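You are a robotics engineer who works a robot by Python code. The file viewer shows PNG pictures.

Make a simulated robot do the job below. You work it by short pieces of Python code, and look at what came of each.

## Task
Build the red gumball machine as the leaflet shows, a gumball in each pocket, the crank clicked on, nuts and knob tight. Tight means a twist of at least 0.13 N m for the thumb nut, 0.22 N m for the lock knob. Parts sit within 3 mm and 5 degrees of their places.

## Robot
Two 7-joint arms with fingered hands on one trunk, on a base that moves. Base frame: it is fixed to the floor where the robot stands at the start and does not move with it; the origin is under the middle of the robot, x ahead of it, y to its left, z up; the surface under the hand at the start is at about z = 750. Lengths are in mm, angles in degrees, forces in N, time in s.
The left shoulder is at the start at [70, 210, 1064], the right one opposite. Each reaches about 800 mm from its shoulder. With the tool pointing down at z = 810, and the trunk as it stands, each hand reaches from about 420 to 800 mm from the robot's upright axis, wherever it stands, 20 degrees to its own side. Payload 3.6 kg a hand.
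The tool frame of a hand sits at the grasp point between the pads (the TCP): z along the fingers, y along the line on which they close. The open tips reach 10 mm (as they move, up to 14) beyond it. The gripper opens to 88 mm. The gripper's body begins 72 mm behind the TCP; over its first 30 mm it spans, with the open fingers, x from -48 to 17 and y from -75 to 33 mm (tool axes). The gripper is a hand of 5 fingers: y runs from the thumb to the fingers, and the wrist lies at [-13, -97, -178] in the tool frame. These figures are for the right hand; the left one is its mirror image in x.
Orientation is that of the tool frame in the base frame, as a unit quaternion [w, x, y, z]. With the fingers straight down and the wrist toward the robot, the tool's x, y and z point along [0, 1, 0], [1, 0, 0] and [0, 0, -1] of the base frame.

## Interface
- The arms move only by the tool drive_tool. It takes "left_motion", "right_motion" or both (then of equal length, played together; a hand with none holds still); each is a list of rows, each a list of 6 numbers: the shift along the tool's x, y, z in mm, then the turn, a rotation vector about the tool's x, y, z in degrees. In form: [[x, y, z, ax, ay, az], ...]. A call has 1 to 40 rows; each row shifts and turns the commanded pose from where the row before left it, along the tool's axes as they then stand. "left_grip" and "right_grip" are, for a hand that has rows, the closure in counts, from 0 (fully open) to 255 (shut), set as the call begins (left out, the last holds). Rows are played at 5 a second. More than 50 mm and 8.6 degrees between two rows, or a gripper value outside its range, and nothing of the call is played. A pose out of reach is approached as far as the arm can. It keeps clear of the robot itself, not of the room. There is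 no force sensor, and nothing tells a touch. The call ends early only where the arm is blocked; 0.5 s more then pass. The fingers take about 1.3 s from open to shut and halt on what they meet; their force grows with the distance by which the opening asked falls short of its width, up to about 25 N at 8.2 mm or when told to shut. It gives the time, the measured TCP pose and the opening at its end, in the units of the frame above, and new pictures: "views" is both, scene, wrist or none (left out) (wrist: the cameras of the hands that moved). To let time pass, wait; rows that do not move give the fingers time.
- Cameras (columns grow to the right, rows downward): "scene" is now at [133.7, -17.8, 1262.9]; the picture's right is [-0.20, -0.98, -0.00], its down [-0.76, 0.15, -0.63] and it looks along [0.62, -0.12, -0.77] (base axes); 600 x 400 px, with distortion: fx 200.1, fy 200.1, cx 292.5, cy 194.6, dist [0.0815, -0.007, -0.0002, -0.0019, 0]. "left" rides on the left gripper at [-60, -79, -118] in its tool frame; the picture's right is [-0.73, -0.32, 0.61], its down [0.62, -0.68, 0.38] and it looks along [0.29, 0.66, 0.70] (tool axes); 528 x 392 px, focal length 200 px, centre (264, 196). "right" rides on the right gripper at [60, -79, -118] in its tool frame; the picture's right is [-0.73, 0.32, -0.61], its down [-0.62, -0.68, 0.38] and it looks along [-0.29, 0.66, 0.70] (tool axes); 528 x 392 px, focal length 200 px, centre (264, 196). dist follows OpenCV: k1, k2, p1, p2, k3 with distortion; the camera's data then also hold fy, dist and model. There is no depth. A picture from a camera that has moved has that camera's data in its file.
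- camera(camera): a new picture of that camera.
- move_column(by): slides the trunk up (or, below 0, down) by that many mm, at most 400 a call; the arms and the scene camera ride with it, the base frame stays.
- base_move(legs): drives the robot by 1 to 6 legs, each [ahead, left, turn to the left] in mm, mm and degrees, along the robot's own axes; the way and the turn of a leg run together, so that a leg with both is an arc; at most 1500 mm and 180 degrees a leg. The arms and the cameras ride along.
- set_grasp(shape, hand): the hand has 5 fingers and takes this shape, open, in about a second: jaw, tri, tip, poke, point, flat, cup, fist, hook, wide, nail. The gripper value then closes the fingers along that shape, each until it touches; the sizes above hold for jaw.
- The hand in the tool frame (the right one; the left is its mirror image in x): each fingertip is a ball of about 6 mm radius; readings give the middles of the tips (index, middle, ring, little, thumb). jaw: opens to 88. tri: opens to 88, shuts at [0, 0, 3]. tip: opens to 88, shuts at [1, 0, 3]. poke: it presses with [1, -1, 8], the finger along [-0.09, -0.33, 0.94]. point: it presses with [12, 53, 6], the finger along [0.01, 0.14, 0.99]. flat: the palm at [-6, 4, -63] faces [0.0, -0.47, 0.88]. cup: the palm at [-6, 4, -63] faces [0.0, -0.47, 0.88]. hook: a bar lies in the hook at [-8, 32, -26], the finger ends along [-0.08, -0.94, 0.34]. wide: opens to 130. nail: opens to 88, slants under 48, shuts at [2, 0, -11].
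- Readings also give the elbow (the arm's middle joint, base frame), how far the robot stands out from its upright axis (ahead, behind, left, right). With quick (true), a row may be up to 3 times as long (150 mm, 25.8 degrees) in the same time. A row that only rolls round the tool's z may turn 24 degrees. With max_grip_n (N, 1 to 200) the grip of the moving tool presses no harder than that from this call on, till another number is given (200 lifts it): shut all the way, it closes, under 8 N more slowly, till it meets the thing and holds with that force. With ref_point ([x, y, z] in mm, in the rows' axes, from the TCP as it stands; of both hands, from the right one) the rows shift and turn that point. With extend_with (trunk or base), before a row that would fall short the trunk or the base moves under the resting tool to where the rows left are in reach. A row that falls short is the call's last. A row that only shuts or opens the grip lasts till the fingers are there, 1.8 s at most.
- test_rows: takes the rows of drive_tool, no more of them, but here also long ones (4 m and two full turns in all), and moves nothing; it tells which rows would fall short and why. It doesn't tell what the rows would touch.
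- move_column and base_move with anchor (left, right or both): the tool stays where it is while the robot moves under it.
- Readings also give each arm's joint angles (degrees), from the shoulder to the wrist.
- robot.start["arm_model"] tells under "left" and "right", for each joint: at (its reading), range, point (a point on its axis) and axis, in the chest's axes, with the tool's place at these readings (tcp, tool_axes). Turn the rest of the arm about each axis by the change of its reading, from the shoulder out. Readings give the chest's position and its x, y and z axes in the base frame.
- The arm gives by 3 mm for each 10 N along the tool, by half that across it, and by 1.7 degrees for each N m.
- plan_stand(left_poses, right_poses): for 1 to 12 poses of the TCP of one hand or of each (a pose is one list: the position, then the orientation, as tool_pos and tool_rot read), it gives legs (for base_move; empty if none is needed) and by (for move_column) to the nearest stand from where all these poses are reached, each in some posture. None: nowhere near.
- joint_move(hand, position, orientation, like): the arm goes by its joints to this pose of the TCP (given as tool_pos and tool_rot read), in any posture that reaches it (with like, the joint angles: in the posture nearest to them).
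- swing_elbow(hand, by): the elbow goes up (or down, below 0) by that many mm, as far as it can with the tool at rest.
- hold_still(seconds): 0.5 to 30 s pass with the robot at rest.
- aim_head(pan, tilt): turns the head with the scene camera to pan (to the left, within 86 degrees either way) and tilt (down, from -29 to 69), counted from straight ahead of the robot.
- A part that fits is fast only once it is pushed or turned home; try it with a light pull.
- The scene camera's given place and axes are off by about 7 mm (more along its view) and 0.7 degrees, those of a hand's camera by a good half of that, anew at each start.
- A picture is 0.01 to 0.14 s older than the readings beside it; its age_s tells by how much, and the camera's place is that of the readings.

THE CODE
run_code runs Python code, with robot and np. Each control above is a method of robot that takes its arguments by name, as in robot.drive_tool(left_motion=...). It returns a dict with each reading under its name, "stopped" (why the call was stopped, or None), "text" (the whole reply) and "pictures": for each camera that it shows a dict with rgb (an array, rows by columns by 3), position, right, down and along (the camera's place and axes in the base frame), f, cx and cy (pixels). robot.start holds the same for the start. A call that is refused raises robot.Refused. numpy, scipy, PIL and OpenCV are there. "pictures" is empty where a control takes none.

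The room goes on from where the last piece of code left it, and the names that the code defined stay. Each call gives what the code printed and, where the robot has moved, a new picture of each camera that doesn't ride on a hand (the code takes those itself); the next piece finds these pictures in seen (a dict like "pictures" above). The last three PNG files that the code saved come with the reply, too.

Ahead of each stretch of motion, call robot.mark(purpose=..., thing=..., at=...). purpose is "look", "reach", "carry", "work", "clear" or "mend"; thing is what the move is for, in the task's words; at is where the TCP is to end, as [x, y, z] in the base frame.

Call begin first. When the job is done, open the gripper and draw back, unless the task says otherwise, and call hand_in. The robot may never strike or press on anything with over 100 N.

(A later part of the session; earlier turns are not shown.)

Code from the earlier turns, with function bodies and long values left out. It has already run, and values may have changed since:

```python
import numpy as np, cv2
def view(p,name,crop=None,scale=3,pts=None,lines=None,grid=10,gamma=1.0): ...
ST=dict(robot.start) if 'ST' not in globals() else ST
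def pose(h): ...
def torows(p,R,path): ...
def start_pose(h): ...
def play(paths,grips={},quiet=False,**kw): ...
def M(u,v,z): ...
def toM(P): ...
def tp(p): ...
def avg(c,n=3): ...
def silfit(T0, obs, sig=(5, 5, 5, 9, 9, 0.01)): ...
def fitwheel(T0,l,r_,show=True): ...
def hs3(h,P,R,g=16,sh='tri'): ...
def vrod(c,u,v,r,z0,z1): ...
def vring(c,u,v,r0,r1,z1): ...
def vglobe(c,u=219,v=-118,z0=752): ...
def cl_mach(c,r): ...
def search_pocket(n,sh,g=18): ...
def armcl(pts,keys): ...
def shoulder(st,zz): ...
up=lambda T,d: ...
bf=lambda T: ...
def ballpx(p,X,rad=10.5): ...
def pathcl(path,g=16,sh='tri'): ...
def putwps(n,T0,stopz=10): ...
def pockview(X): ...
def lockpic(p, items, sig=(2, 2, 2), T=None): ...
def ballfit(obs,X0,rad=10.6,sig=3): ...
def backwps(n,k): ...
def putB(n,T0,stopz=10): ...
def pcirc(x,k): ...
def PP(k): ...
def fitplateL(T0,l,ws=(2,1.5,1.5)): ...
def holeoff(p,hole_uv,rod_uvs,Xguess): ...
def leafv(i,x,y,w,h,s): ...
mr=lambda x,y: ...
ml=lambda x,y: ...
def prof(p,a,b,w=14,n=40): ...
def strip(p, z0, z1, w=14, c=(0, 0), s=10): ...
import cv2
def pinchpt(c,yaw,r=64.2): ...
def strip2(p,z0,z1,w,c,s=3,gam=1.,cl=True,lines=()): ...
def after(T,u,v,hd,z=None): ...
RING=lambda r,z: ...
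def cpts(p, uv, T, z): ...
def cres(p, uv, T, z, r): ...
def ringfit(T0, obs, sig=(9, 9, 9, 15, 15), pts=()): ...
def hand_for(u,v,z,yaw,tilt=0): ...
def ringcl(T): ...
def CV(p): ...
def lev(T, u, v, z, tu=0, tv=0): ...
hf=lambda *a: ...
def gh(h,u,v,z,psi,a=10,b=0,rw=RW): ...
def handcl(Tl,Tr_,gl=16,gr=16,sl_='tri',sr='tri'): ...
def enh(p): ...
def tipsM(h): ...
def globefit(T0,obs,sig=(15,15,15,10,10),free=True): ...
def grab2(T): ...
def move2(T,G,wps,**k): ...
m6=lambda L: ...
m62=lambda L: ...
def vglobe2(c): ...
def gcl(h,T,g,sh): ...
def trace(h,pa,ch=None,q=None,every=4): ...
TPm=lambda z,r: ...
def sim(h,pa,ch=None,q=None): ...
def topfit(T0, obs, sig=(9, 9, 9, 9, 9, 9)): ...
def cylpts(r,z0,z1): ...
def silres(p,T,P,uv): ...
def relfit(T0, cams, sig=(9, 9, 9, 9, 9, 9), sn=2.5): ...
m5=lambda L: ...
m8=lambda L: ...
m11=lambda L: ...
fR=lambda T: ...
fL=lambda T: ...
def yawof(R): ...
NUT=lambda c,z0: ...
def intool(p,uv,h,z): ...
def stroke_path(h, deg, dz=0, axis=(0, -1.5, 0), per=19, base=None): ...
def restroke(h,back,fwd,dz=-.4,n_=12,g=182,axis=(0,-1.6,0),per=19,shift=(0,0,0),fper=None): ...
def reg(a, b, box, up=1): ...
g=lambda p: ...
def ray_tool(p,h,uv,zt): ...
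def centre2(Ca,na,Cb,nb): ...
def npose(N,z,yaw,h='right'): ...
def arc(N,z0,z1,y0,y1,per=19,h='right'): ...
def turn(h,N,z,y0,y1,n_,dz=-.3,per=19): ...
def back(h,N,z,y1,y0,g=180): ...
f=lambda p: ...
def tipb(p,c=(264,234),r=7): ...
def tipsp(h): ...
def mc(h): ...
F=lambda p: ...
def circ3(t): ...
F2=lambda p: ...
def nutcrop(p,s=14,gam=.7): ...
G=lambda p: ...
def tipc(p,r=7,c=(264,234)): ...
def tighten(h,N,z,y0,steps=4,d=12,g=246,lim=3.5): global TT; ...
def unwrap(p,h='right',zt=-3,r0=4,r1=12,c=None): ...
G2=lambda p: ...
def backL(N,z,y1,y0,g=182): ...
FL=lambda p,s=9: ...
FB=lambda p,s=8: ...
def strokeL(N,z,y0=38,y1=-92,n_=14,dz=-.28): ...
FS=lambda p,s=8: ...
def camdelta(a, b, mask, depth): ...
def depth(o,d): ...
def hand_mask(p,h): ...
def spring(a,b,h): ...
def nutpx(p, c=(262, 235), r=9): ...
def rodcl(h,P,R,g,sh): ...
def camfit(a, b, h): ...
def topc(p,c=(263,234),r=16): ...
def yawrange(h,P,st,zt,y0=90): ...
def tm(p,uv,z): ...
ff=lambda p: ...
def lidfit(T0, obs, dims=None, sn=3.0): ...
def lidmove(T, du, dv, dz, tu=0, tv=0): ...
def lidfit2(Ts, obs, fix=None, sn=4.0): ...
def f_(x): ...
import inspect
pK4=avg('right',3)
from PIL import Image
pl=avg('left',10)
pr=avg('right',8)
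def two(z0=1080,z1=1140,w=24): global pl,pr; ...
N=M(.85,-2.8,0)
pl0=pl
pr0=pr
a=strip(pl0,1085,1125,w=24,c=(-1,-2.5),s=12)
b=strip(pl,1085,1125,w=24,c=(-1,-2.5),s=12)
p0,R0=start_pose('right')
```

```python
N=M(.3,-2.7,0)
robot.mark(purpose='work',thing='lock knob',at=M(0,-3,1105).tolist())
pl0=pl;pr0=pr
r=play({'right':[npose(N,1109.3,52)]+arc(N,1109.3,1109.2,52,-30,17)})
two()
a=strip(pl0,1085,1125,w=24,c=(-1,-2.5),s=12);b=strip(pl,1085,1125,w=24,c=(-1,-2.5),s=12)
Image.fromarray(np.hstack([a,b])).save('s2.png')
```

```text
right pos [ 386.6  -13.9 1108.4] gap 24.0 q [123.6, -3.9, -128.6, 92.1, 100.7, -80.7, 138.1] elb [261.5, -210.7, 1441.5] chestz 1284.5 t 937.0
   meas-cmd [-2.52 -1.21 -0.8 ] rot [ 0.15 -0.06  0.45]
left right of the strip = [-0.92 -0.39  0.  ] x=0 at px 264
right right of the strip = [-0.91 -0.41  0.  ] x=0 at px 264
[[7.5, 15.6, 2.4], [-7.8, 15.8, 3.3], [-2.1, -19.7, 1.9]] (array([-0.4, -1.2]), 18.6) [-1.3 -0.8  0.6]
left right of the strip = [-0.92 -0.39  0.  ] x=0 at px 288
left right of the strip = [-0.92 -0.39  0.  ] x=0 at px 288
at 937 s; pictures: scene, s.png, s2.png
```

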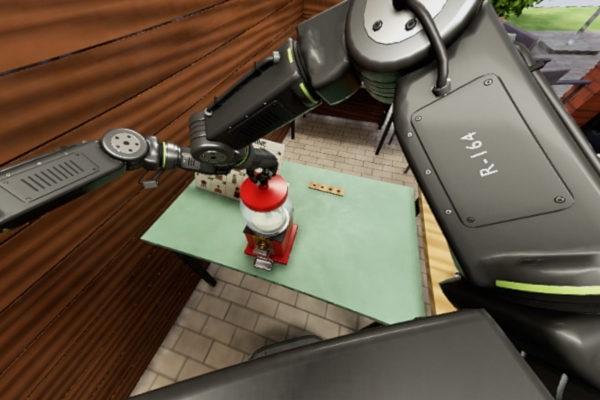

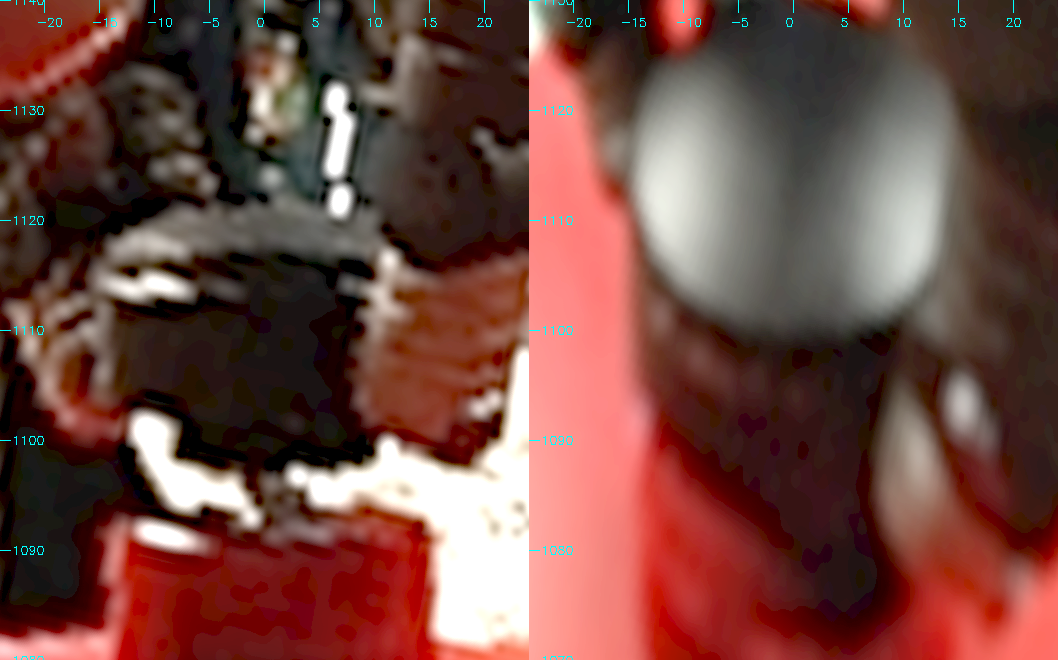

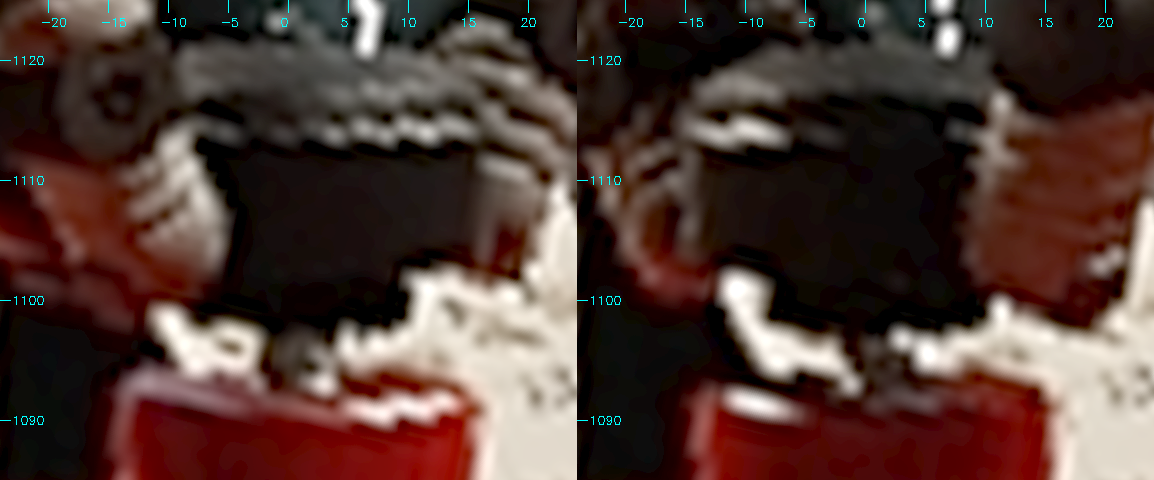

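```python
b_=start_pose('right')
r=play({'right':[b_,npose(N,1111,-30)]},{'right':135},quiet=True)
pA=avg('right',4);plA=avg('left',6);print(tipsp('right'),mc('right'))
r=play({'right':arc(N,1111,1111,-30,150,22)})
pB=avg('right',4);plB=avg('left',6);print(tipsp('right'),mc('right'))
view(pA,'a.png',crop=(215,185,315,285),scale=7,gamma=.6);view(pB,'b.png',crop=(215,185,315,285),scale=7,gamma=.6)
Image.fromarray(np.hstack([np.array(Image.open('a.png').convert('RGB')),np.array(Image.open('b.png').convert('RGB'))])).save('ab.png')
a=strip(plA,1085,1130,w=30,c=(-1,-2.5),s=10);b=strip(plB,1085,1130,w=30,c=(-1,-2.5),s=10)
Image.fromarray(np.hstack([a,b])).save('s2.png')
```

```text
[[7.7, 25.9, 3.0], [-7.6, 26.6, 3.1], [0.0, -28.0, 2.0]] [-1.   0.9 -0.5]
right pos [ 387.5  -11.5 1111.1] gap 41.5 q [94.0, 21.5, -95.8, 73.9, 131.0, -76.3, -77.3] elb [328.2, -326.5, 1302.9] chestz 1286.0 t 941.5
   meas-cmd [-1.4   0.21  0.1 ] rot [ 0.16  0.2  -0.22]
[[7.7, 25.9, 3.0], [-7.6, 26.6, 3.1], [0.0, -28.0, 2.0]] [-1.3  0.5 -0.5]
left right of the strip = [-0.92 -0.39  0.  ] x=0 at px 300
left right of the strip = [-0.92 -0.39  0.  ] x=0 at px 300
at 942 s; pictures: scene, b.png, ab.png, s2.png
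```

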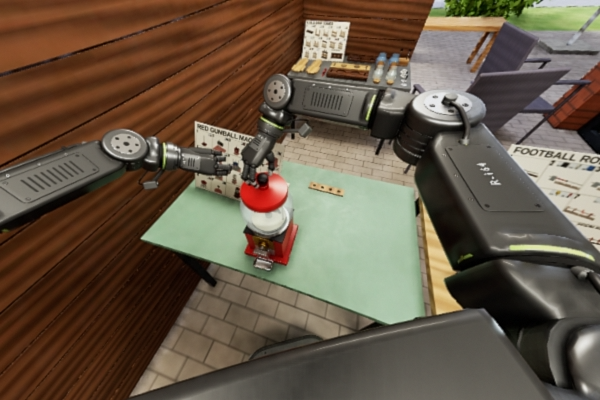

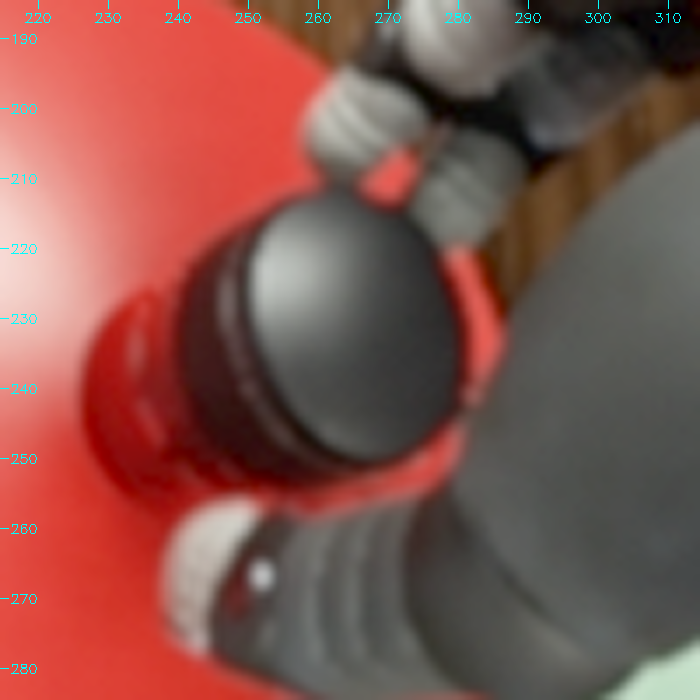

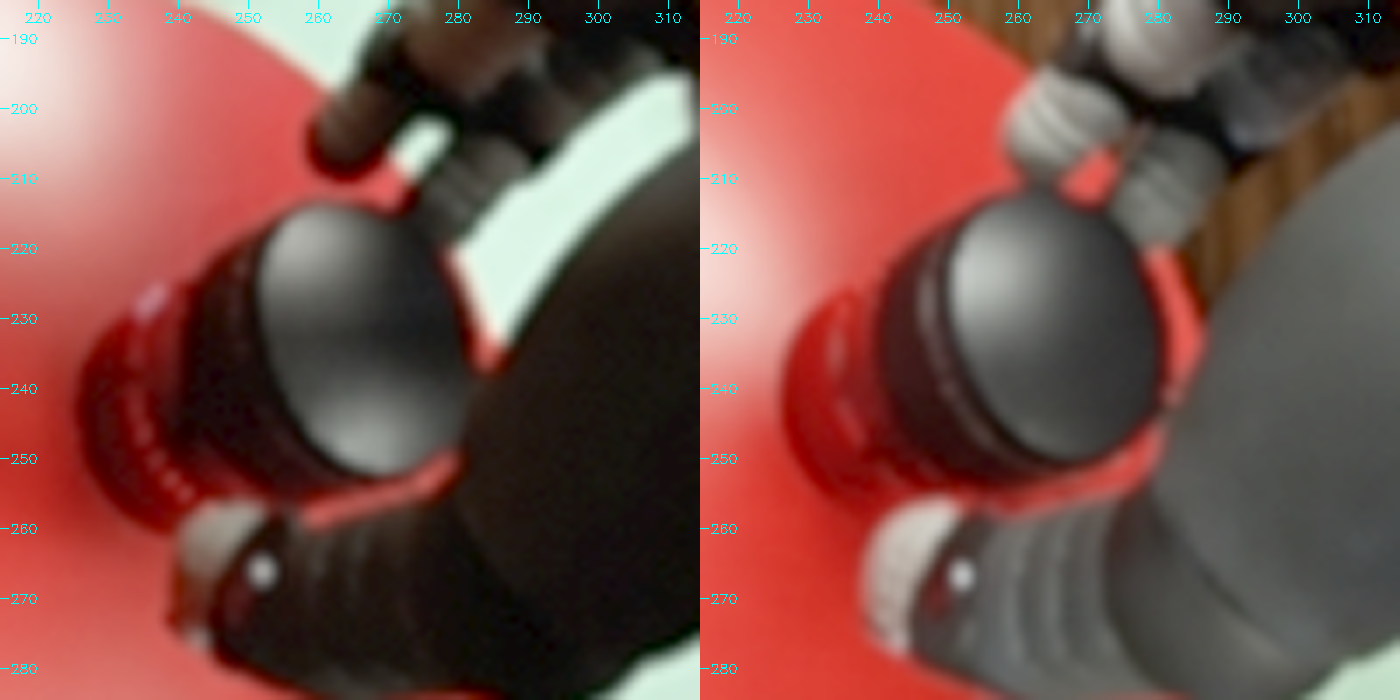

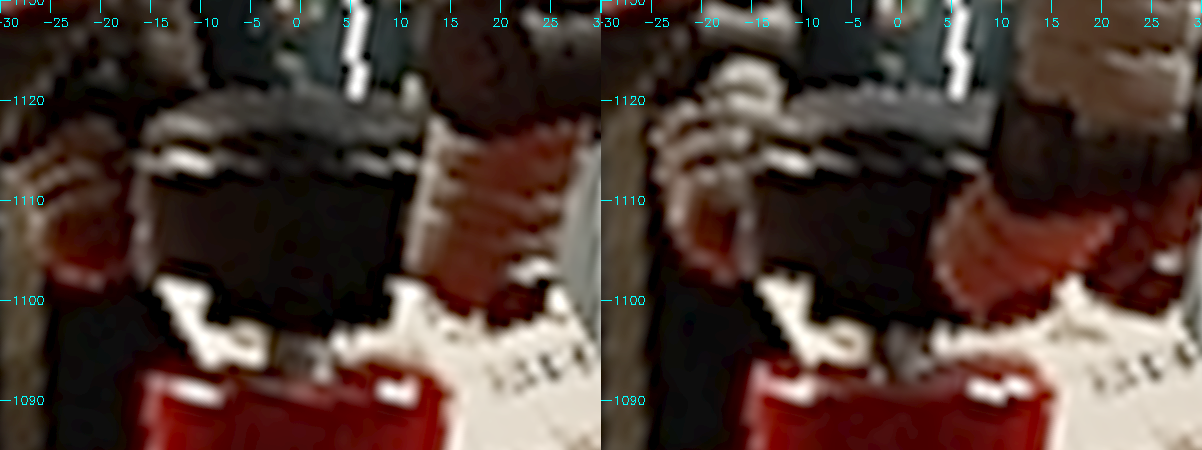

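```python
SH=[(plB,pB)]
z=1111.5
def stroke(z,n_=10,y0=150,y1=-28,g=140):
    r=turn('right',N,z,y0,y1,n_,dz=-.5,per=18)
    t=np.array(ST['right_fingertips'])[4]
    if r['stopped'] or t[0]<-3.5: print('STALL?',t);return False
    back('right',N,z-.5,y1,y0,g);return True
for k in range(3):
    ok=stroke(z)
    if not ok: break
    z-=.5
def show(i0=0):
    ims=[strip(s[0],1085,1128,w=18,c=(-1,-2.5),s=9) for s in SH[i0:]]
    Image.fromarray(np.hstack(ims)).save('s2.png')
    ims=[cv2.resize((255*(s[1]['rgb'][200:270,220:295]/255.)**.6).astype(np.uint8),None,fx=4.4,fy=4.4,interpolation=cv2.INTER_CUBIC) for s in SH[i0:]]
    Image.fromarray(np.hstack(ims)).save('s3.png')
show();print(z)
```

```text
tips [[7.9, 16.8], [-7.4, 17.0], [0.2, -18.9]] -> [[8.3, 16.6], [-6.5, 15.7], [-1.0, -20.2]] meas-cmd [-2.4 -0.8  0.5] yaw -27.7 None
tips [[8.0, 17.4], [-7.1, 17.0], [-1.0, -18.7]] -> [[8.3, 15.6], [-7.5, 16.4], [-1.0, -19.5]] meas-cmd [-1.7  0.2 -1.9] yaw -27.8 None
tips [[8.2, 18.2], [-7.0, 16.6], [-1.8, -19.2]] -> [[7.8, 17.1], [-6.5, 16.1], [-1.0, -18.3]] meas-cmd [-2.3 -0.4 -2.5] yaw -27.7 None
left right of the strip = [-0.92 -0.39  0.  ] x=0 at px 162
left right of the strip = [-0.92 -0.39  0.  ] x=0 at px 162
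left right of the strip = [-0.92 -0.39  0.  ] x=0 at px 162
left right of the strip = [-0.92 -0.39  0.  ] x=0 at px 162
1110.0
at 966 s; pictures: scene, s2.png, s3.png
```

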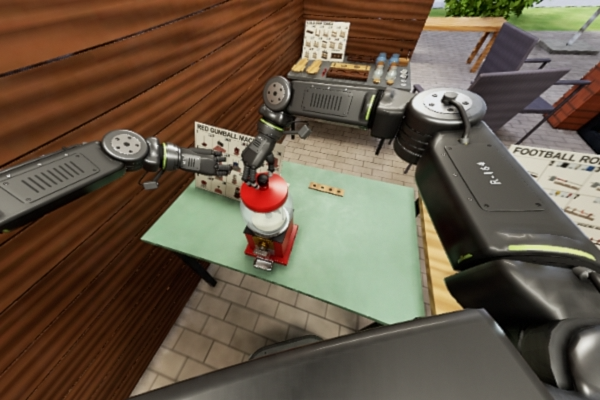

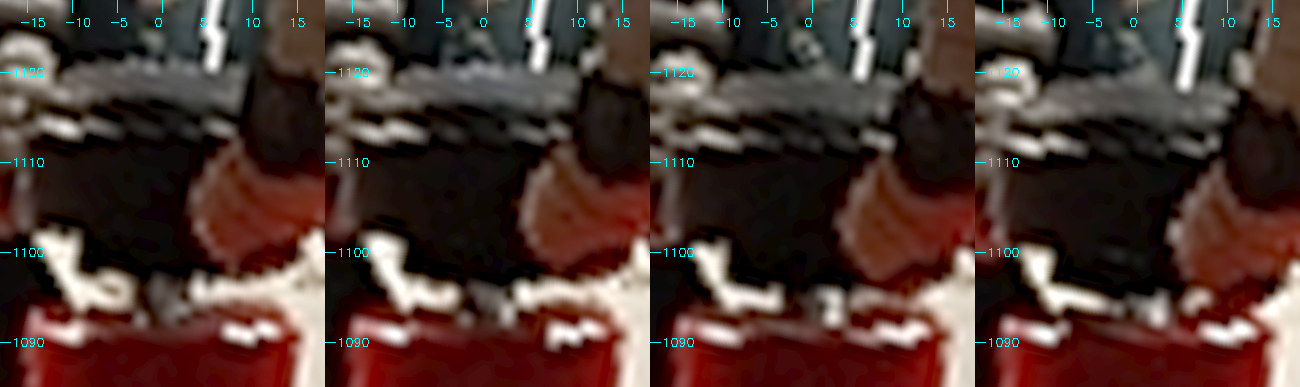

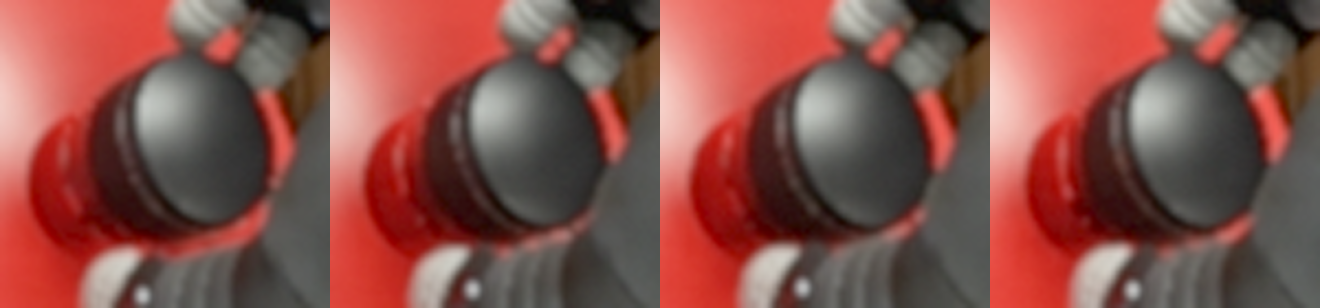

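```python
z=1109.7
for k in range(3):
    ok=stroke(z)
    if not ok: break
    z-=.6
show(-4);print(z)
```

```text
tips [[7.1, 17.0], [-6.9, 17.1], [-0.8, -21.2]] -> [[7.1, 16.3], [-8.8, 16.3], [-1.9, -19.5]] meas-cmd [-2.7 -0.6 -3. ] yaw -27.6 None
tips [[6.6, 16.7], [-7.3, 15.7], [-0.6, -20.9]] -> [[7.5, 17.9], [-8.5, 15.9], [-0.9, -20.3]] meas-cmd [-1.8 -0.8 -3.5] yaw -27.9 None
tips [[7.8, 15.5], [-7.3, 15.1], [1.1, -22.2]] -> [[7.6, 15.0], [-8.3, 16.3], [-1.1, -20.8]] meas-cmd [-1.1  0.4 -2.1] yaw -27.6 None
left right of the strip = [-0.92 -0.39  0.  ] x=0 at px 162
left right of the strip = [-0.92 -0.39  0.  ] x=0 at px 162
left right of the strip = [-0.92 -0.39  0.  ] x=0 at px 162
left right of the strip = [-0.92 -0.39  0.  ] x=0 at px 162
1107.9000000000003
at 992 s; pictures: scene, s2.png, s3.png
```

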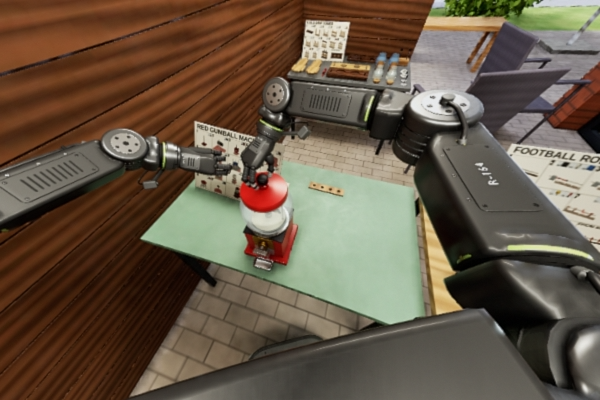

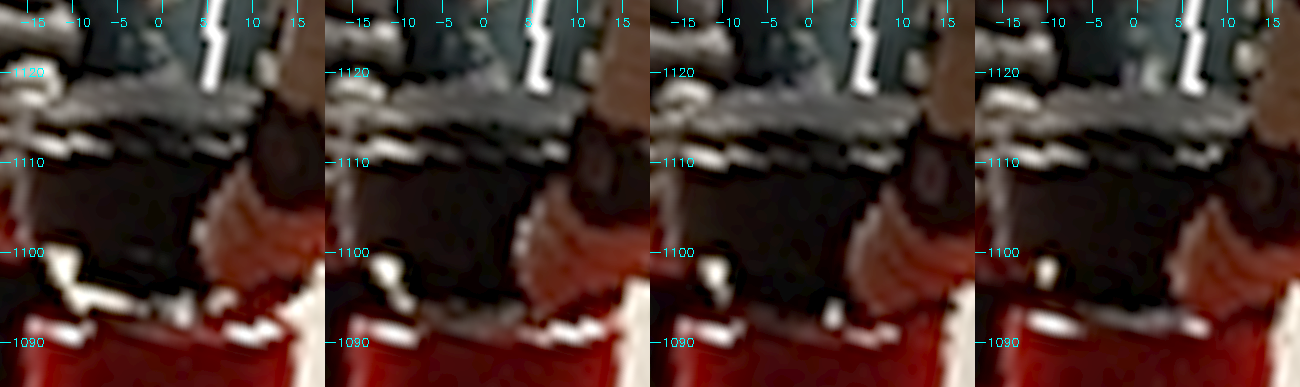

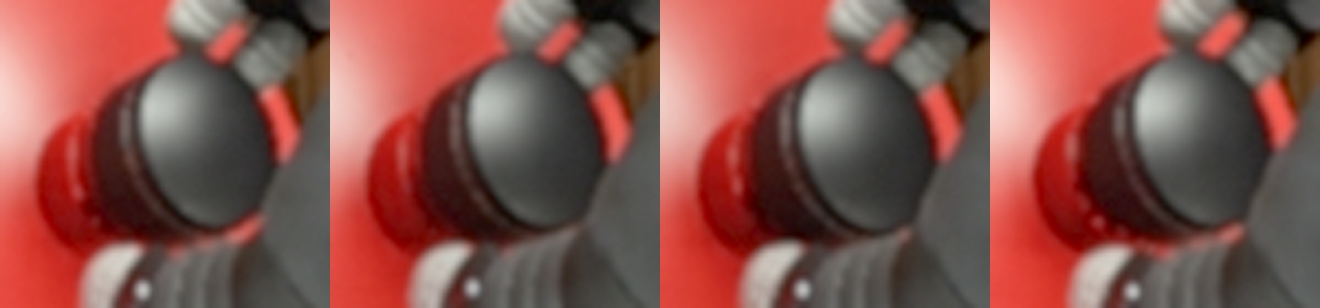

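```python
for i,s in enumerate(SH):
    a=SH[0][0];b=s[0]
    print(i,'leaf',np.round(reg(a,b,(330,260,500,380)),2),'body',np.round(reg(a,b,(380,20,500,180)),2),'lid',np.round(reg(a,b,(236,60,300,110)),2),'room',np.round(reg(a,b,(120,10,280,60)),2),toM(tp(s[1])[0]).round(1))
print(ST['right_joint angles'],mc('right'),mc('left'),tipsp('right'))
view(SH[-1][1],'b.png',crop=(215,185,315,285),scale=7,gamma=.6)
view(SH[-1][0],'l.png',crop=(170,50,320,200),scale=6,gamma=.5)
```

```text
0 leaf [0. 0.] body [0. 0.] lid [0. 0.] room [0. 0.] [  -1.2   -1.7 1110.5]
1 leaf [0.07 0.13] body [0.04 0.11] lid [-0.06  0.06] room [-0.    0.05] [  -1.7   -2.3 1110.9]
2 leaf [0.17 0.07] body [0.14 0.06] lid [0.03 0.07] room [0.01 0.03] [  -2.9   -2.5 1110. ]
3 leaf [ 0.06 -0.04] body [0.01 0.02] lid [-0.04  0.05] room [0.03 0.02] [  -2.5   -3.1 1108. ]
4 leaf [0.14 0.06] body [0.11 0.05] lid [-0.02  0.08] room [-0.    0.02] [  -2.    -0.6 1105.6]
5 leaf [ 0.08 -0.  ] body [0.03 0.07] lid [-0.03  0.09] room [0.03 0.02] [  -2.5   -1.3 1106. ]
6 leaf [0.63 0.42] body [0.73 0.16] lid [0.44 0.15] room [-0.06  0.09] [  -2.3   -2.5 1104.1]
[94.1, 21.1, -97.0, 73.8, 131.2, -75.5, -78.0] [-2.4 -0.3 -3.9] [0. 0. 0.] [[8.0, 25.6, 2.9], [-7.3, 25.7, 3.5], [0.6, -27.2, 3.2]]
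at 992 s; pictures: b.png, l.png
```

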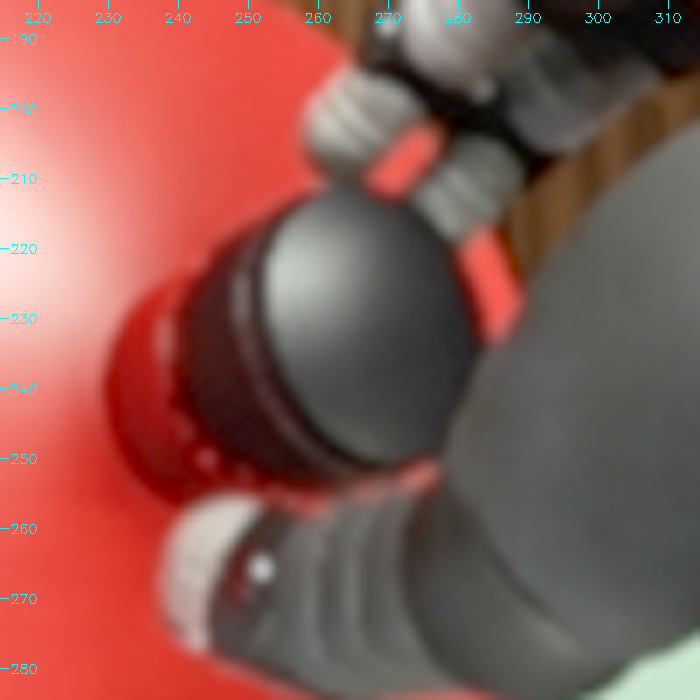

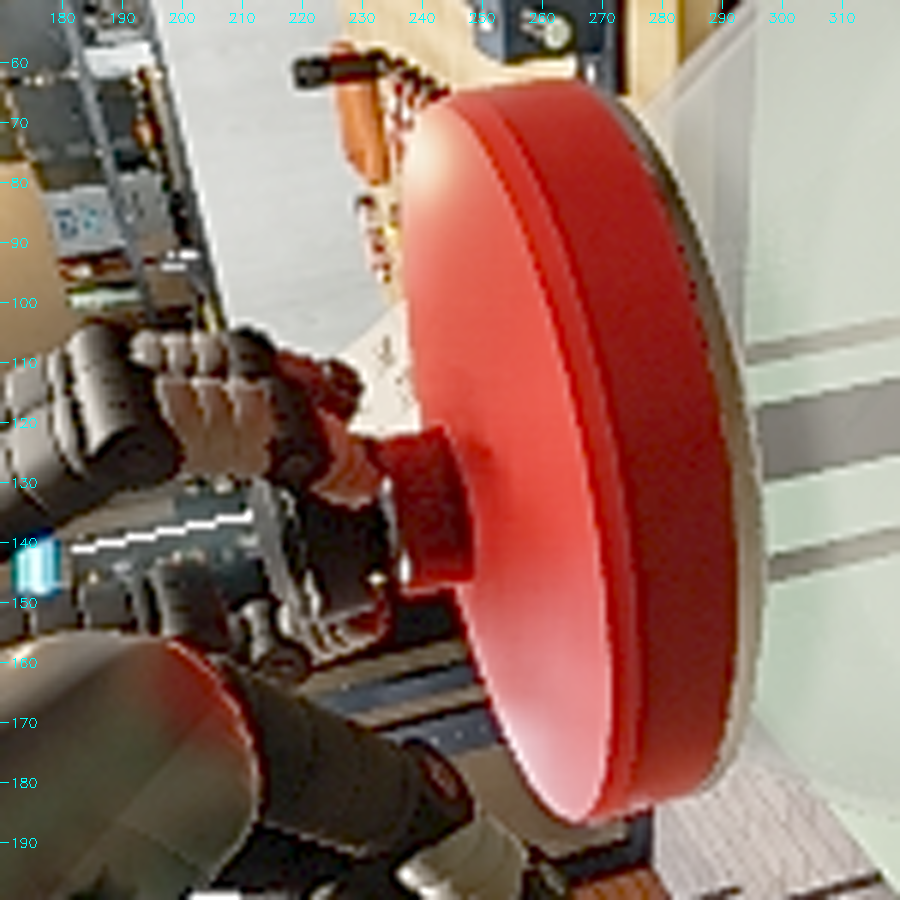

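```python
def domefit(p,c0=(266,231)):
    # fit the knob's top edge: dark groove between dome and side, and the outline against red
    im=p['rgb'].astype(np.float32);return im
box=(250,212,282,250)
for i,s in enumerate(SH):
    d=reg(SH[0][1],s[1],(246,216,276,248));uv=np.array([265.2,231.2])+d
    print(i,uv.round(1),[intool(s[1],uv,'right',zz).round(1).tolist() for zz in(-4.5,-6)])
print('A',intool(pA,(266.8,232.7),'right',-4.5),'held',intool(pK4,(266.3,231.5),'right',-4.5),intool(pK4,(265.3,231),'right',-4.5))
```

```text
0 [265.2 231.2] [[1.3, -0.4, -4.5], [2.1, -1.4, -6.0]]
1 [266.2 231.9] [[0.3, -0.3, -4.5], [1.1, -1.4, -6.0]]
2 [265.1 231.8] [[1.2, -0.8, -4.5], [2.0, -1.9, -6.0]]
3 [266.1 231.7] [[0.4, -0.3, -4.5], [1.2, -1.3, -6.0]]
4 [266.  231.5] [[0.6, -0.2, -4.5], [1.4, -1.2, -6.0]]
5 [266.  232.2] [[0.4, -0.6, -4.5], [1.2, -1.7, -6.0]]
6 [267.3 231.1] [[-0.2, 0.9, -4.5], [0.6, -0.2, -6.0]]
A [-0.38 -0.55 -4.5 ] held [ 0.37  0.02 -4.5 ] [ 1.29 -0.18 -4.5 ]
at 992 s; pictures: none, as the robot has not moved
```

```python
z=1110
r=play({'right':[npose(N,z,150)]},quiet=True)
ok=stroke(z)
z-=.6
show(-4);print(z,ok,mc('right'))
view(SH[-1][0],'l.png',crop=(205,110,265,170),scale=14,gamma=.5)
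```

```text
tips [[7.2, 19.2], [-6.3, 17.2], [0.3, -20.2]] -> [[7.1, 17.4], [-8.9, 15.4], [-1.7, -19.5]] meas-cmd [-3.1 -0.6 -4.4] yaw -27.5 None
left right of the strip = [-0.92 -0.39  0.  ] x=0 at px 162
left right of the strip = [-0.92 -0.39  0.  ] x=0 at px 162
left right of the strip = [-0.92 -0.39  0.  ] x=0 at px 162
left right of the strip = [-0.92 -0.39  0.  ] x=0 at px 162
1109.4 True [-2.   2.2 -4.8]
at 1000 s; pictures: scene, s2.png, s3.png, l.png
```

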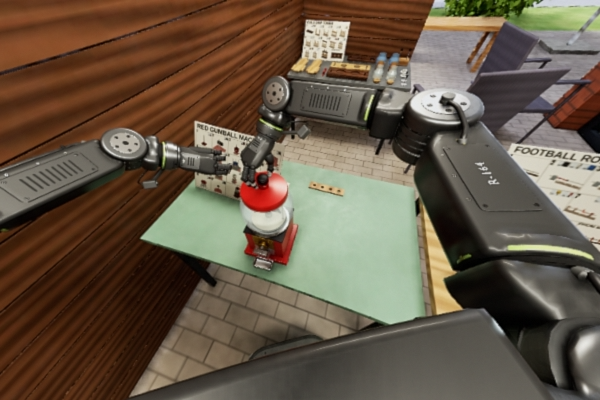

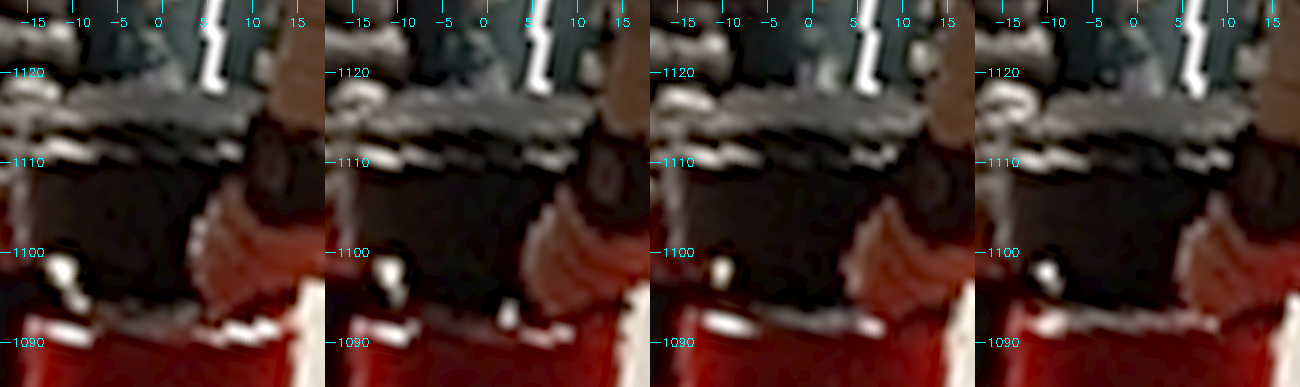

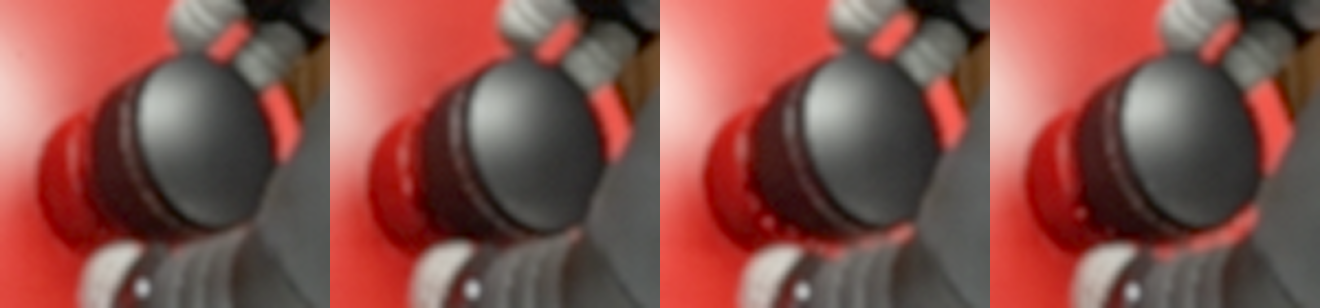

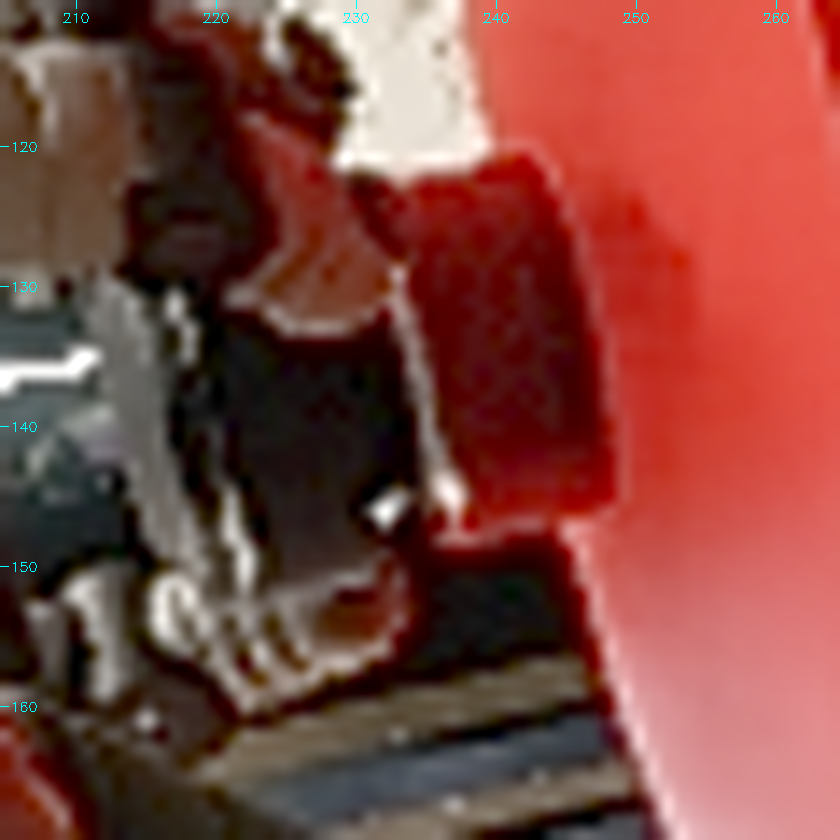

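```python
for i in range(1,len(SH)):
    a=SH[i-1][0];b=SH[i][0]
    k=reg(a,b,(213,136,226,150));l=reg(a,b,(236,60,300,110));hb=reg(a,b,(240,120,252,150))
    print(i,'knob',k,'lid',l,'hub',hb,'rel',(k-l).round(2),toM(tp(b)[0]).round(1))
ims=[cv2.resize((255*(s[0]['rgb'][115:160,208:255]/255.)**.5).astype(np.uint8),None,fx=7,fy=7,interpolation=cv2.INTER_CUBIC) for s in SH]
Image.fromarray(np.vstack([np.hstack(ims[:4]),np.hstack(ims[4:8])])).save('s2.png')
```

```text
1 knob [ 0.49 -0.01] lid [-0.06  0.06] hub [ 0.19 -0.03] rel [ 0.55 -0.07] [  24.9  129.1 1101.8]
2 knob [0.69 0.06] lid [0.08 0.01] hub [-0.    0.09] rel [0.61 0.05] [  24.9  129.1 1101.8]
3 knob [ 0.46 -0.42] lid [-0.06 -0.02] hub [ 0.02 -0.15] rel [ 0.52 -0.4 ] [  24.8  129.1 1101.7]
4 knob [ 0.54 -0.21] lid [0.02 0.03] hub [ 0.05 -0.  ] rel [ 0.52 -0.24] [  24.9  129.1 1101.8]
5 knob [0.62 0.45] lid [-0.01  0.  ] hub [-0.11 -0.05] rel [0.63 0.45] [  24.8  129.1 1101.7]
6 knob [ 0.88 -0.12] lid [0.5  0.06] hub [0.43 0.18] rel [ 0.38 -0.18] [  24.8  127.2 1102.5]
7 knob [-0.11 -0.35] lid [-0.47  0.02] hub [-0.52 -0.08] rel [ 0.36 -0.37] [  24.6  127.7 1102. ]
at 1000 s; pictures: s2.png
```

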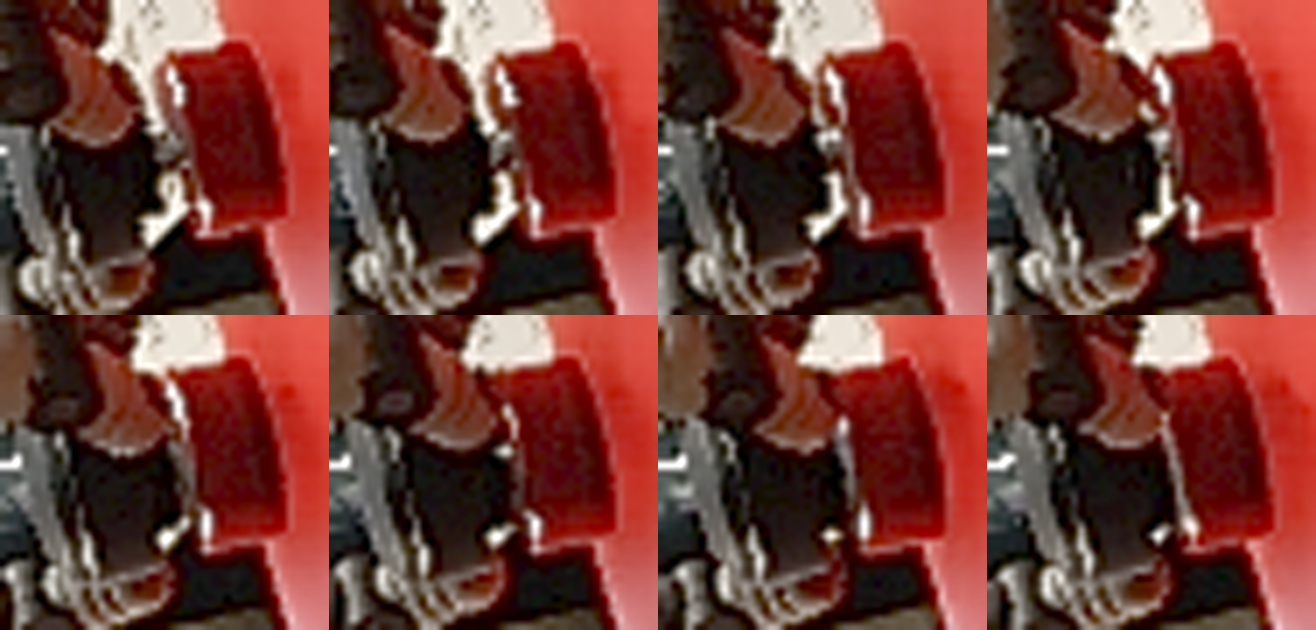

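```python
def stroke2(z,n_=10,ys=(150,90,30,-28),g=140):
    h='right';play({h:[npose(N,z,ys[0])]*3},{h:255},max_grip_n=n_,quiet=True);print('closed',tipsp(h),circ3(tipsp(h)))
    for a,b in zip(ys[:-1],ys[1:]):
        r=play({h:arc(N,z,z-.15,a,b,20)},quiet=True);z-=.15
        t=np.array(ST['right_fingertips'])[[0,1,4]];print(b,tipsp(h),circ3(t),mc(h),round(yawof(pose(h)[1]),1))
        if r['stopped'] or t[2,0]<-3: print('STALL?');return b
    back(h,N,z,ys[-1],ys[0],g);return None
z=1109.8
res=stroke2(z)
if res is None:
    a=SH[-2][0];b=SH[-1][0];print('rel',reg(a,b,(213,136,226,150))-reg(a,b,(236,60,300,110)),mc('right'))
    show(-4)
```

```text
closed [[7.8, 16.7, 3.2], [-7.4, 14.7, 3.0], [-1.5, -19.9, 1.5]] (array([ 2.5, -1.4]), 18.9)
90 [[6.8, 16.8, 3.0], [-7.4, 14.7, 3.0], [-1.8, -20.3, 1.9]] (array([ 2.3, -1.7]), 19.0) [-2.3  0.6 -3.7] 90.3
30 [[8.6, 15.8, 2.7], [-7.3, 13.7, 3.4], [-1.8, -20.3, 1.9]] (array([ 2.9, -2.1]), 18.8) [ 0.5  0.  -4.1] 30.0
-28 [[8.6, 15.8, 2.7], [-8.5, 14.9, 2.8], [-1.2, -20.2, 2.0]] (array([ 0.9, -1.4]), 18.9) [-2.  -1.4 -3.7] -27.8
rel [ 0.46 -0.03] [-5.   1.9 -2.9]
left right of the strip = [-0.92 -0.39  0.  ] x=0 at px 162
left right of the strip = [-0.92 -0.39  0.  ] x=0 at px 162
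left right of the strip = [-0.92 -0.39  0.  ] x=0 at px 162
left right of the strip = [-0.92 -0.39  0.  ] x=0 at px 162
at 1011 s; pictures: scene, s2.png, s3.png
```

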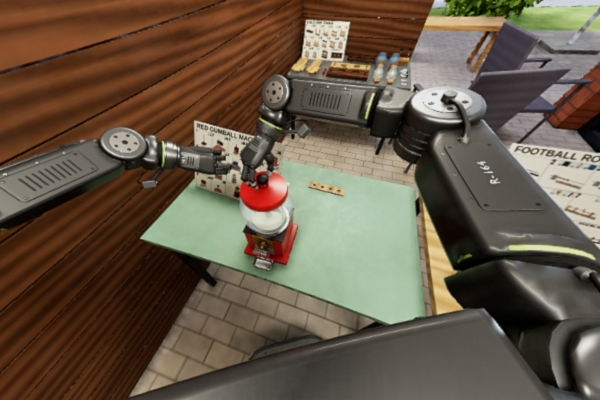

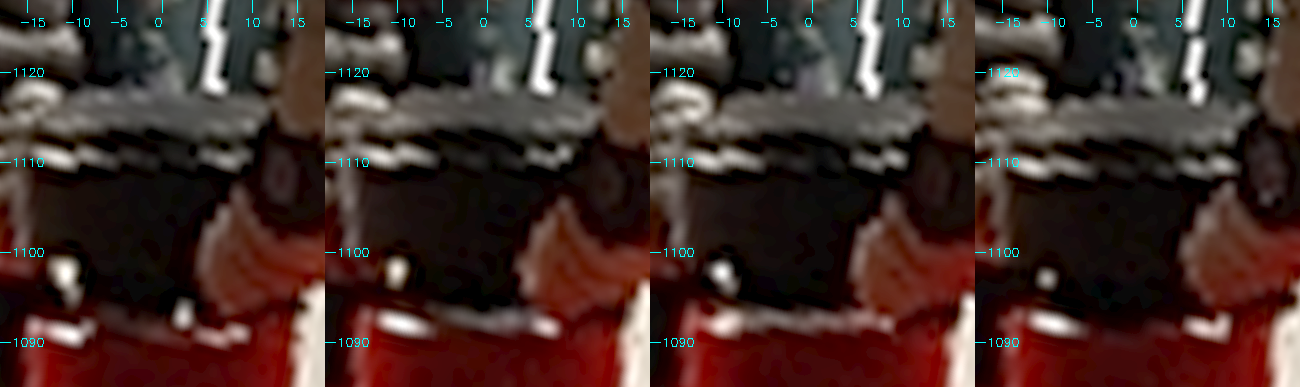

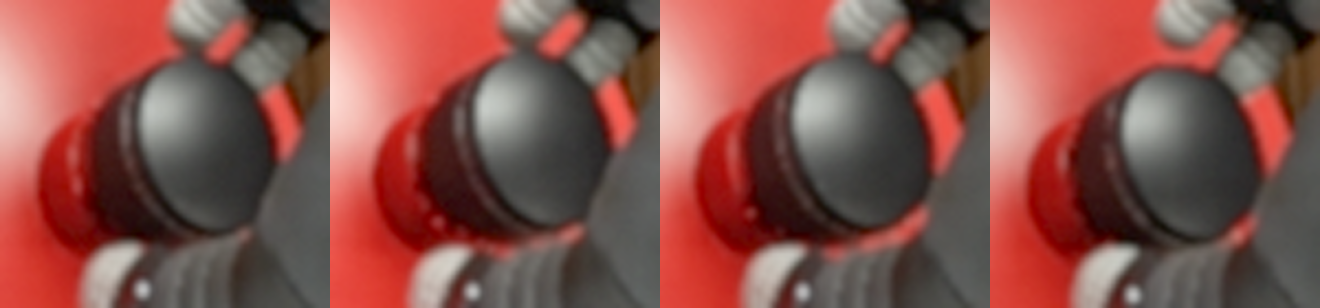

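```python
def knobuv(p):
    d=reg(SH[0][1],p,(246,216,276,248));return np.array([265.2,231.2])+d
for s in SH[-3:]:
    uv=knobuv(s[1]);print(uv.round(1),[intool(s[1],uv,'right',zz).round(1).tolist() for zz in(-3,-4.5,-6)],toM(tp(s[1])[0]).round(1))
print(toM(start_pose('right')[0]).round(1))
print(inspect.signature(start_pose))
view(SH[-1][1],'b.png',crop=(215,185,315,285),scale=7,gamma=.6)
```

```text
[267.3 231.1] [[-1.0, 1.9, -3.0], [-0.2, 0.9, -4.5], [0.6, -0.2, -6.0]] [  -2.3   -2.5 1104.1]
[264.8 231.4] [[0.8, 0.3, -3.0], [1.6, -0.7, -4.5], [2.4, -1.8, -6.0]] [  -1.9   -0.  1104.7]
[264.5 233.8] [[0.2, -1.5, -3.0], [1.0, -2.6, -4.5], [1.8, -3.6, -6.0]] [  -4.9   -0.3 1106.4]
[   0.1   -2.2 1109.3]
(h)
at 1011 s; pictures: b.png
```

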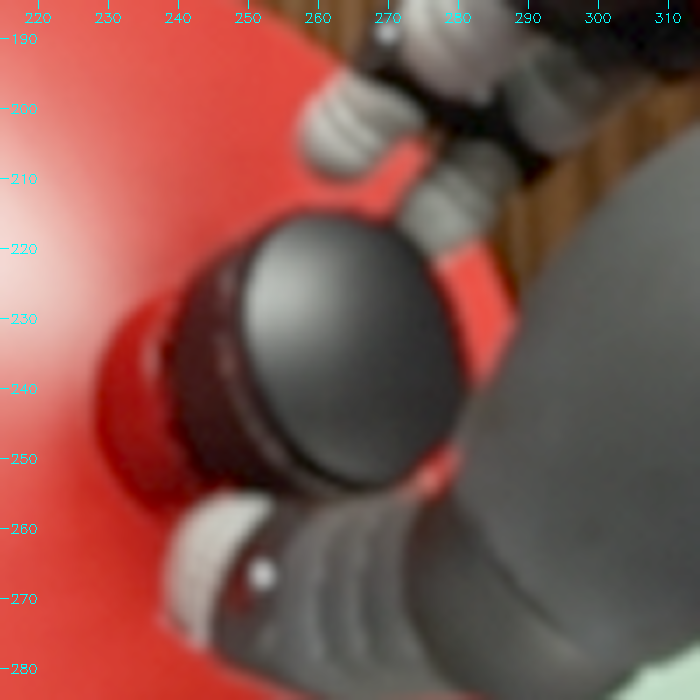

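```python
N=M(1.3,-3.3,0)
z=1108.6
res=stroke2(z)
if res is None:
    a=SH[-2][0];b=SH[-1][0];print('rel',reg(a,b,(213,136,226,150))-reg(a,b,(236,60,300,110)),mc('right'))
    show(-4);uv=knobuv(SH[-1][1]);print(uv,intool(SH[-1][1],uv,'right',-4.5))
```

```text
closed [[7.9, 17.7, 4.7], [-7.8, 15.8, 3.2], [-0.4, -19.8, 3.2]] (array([ 2.2, -0.7]), 19.3)
90 [[7.8, 15.9, 3.8], [-7.5, 15.7, 3.2], [-2.6, -19.3, 3.2]] (array([ 0.4, -1. ]), 18.5) [-1.6  0.2 -3.6] 90.2
30 [[8.1, 13.9, 3.6], [-8.0, 18.5, 4.4], [-3.5, -19.3, 3.1]] (array([-4.7, -0.3]), 19.1) [-6.   4.6 -3.6] 30.9
STALL?
at 1015 s; pictures: scene
```

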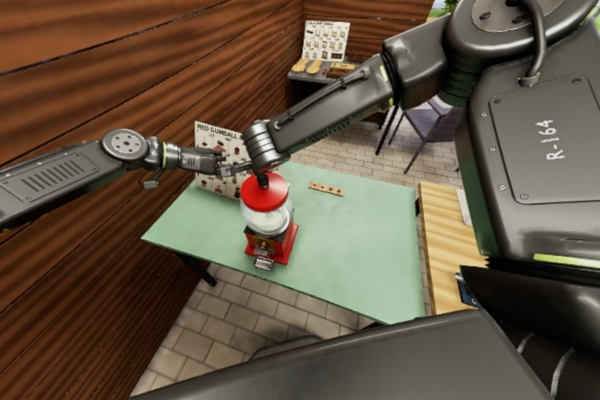

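```python
L1=avg('right',6);l1=avg('left',6)
a=SH[-1][0];b=l1
print('leaf',reg(a,b,(330,260,500,380)),'body',reg(a,b,(380,20,500,180)),'lid',reg(a,b,(236,60,300,110)),'knob',reg(a,b,(213,136,226,150)))
print(tipsp('right'),mc('right'),ST['right_joint angles'])
view(L1,'b.png',crop=(215,185,315,285),scale=7,gamma=.6)
view(l1,'l.png',crop=(190,100,270,180),scale=10,gamma=.5)
```

```text
leaf [-0.76 -0.56] body [-0.89  0.12] lid [-0.2   0.17] knob [0.07 0.12]
[[8.1, 13.9, 3.6], [-8.0, 18.5, 4.4], [-3.5, -19.3, 3.1]] [-5.9  5.  -3.7] [119.7, 17.0, -123.1, 111.9, 67.1, -58.0, 99.3]
at 1015 s; pictures: b.png, l.png
```

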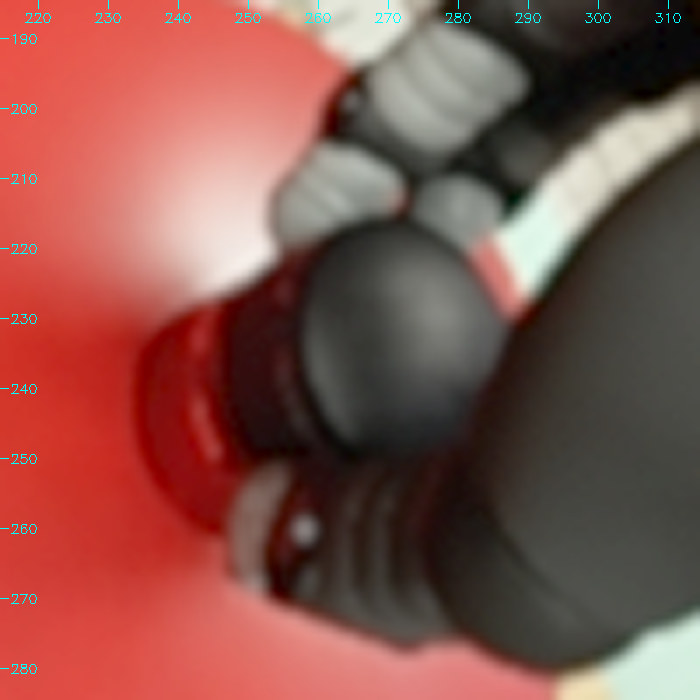

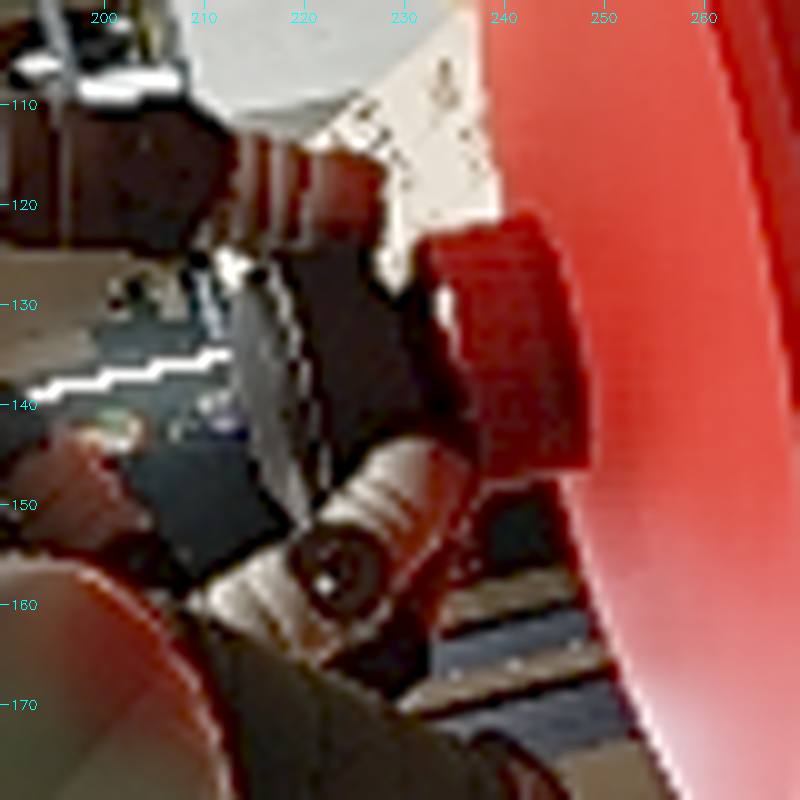

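```python
b_=start_pose('right')
r=play({'right':[b_]*3},{'right':150})
R1=avg('right',6);l2=avg('left',6)
print(spring(L1,R1,'right'),tipsp('right'),mc('right'))
a=l1;b=l2
print('leaf',reg(a,b,(330,260,500,380)),'body',reg(a,b,(380,20,500,180)),'lid',reg(a,b,(236,60,300,110)),'knob',reg(a,b,(213,136,226,150)))
view(R1,'b.png',crop=(215,185,315,285),scale=7,gamma=.6)
view(l2,'l.png',crop=(190,100,270,180),scale=10,gamma=.5)
```

```text
right pos [ 386.8   -9.6 1103. ] gap 36.7 q [119.7, 16.8, -123.2, 111.9, 67.2, -58.5, 99.9] elb [297.5, -311.0, 1420.3] chestz 1286.4 t 1017.4
   meas-cmd [-3.56  3.52 -5.3 ] rot [-0.07 -0.09  0.19]
{'rot_tool': array([-0.01, -0.14,  0.74]), 'tcp_tool': array([-2.35,  0.86,  0.83]), 'sd': array([0.02, 0.01, 0.01]), 'n': 579} [[7.3, 24.2, 2.7], [-7.8, 23.5, 3.2], [0.0, -25.5, 1.5]] [-4.1  3.2 -5.3]
leaf [0.41 0.32] body [ 0.6  -0.26] lid [-0.07 -0.23] knob [-0.08  0.15]
at 1017 s; pictures: scene, b.png, l.png
```

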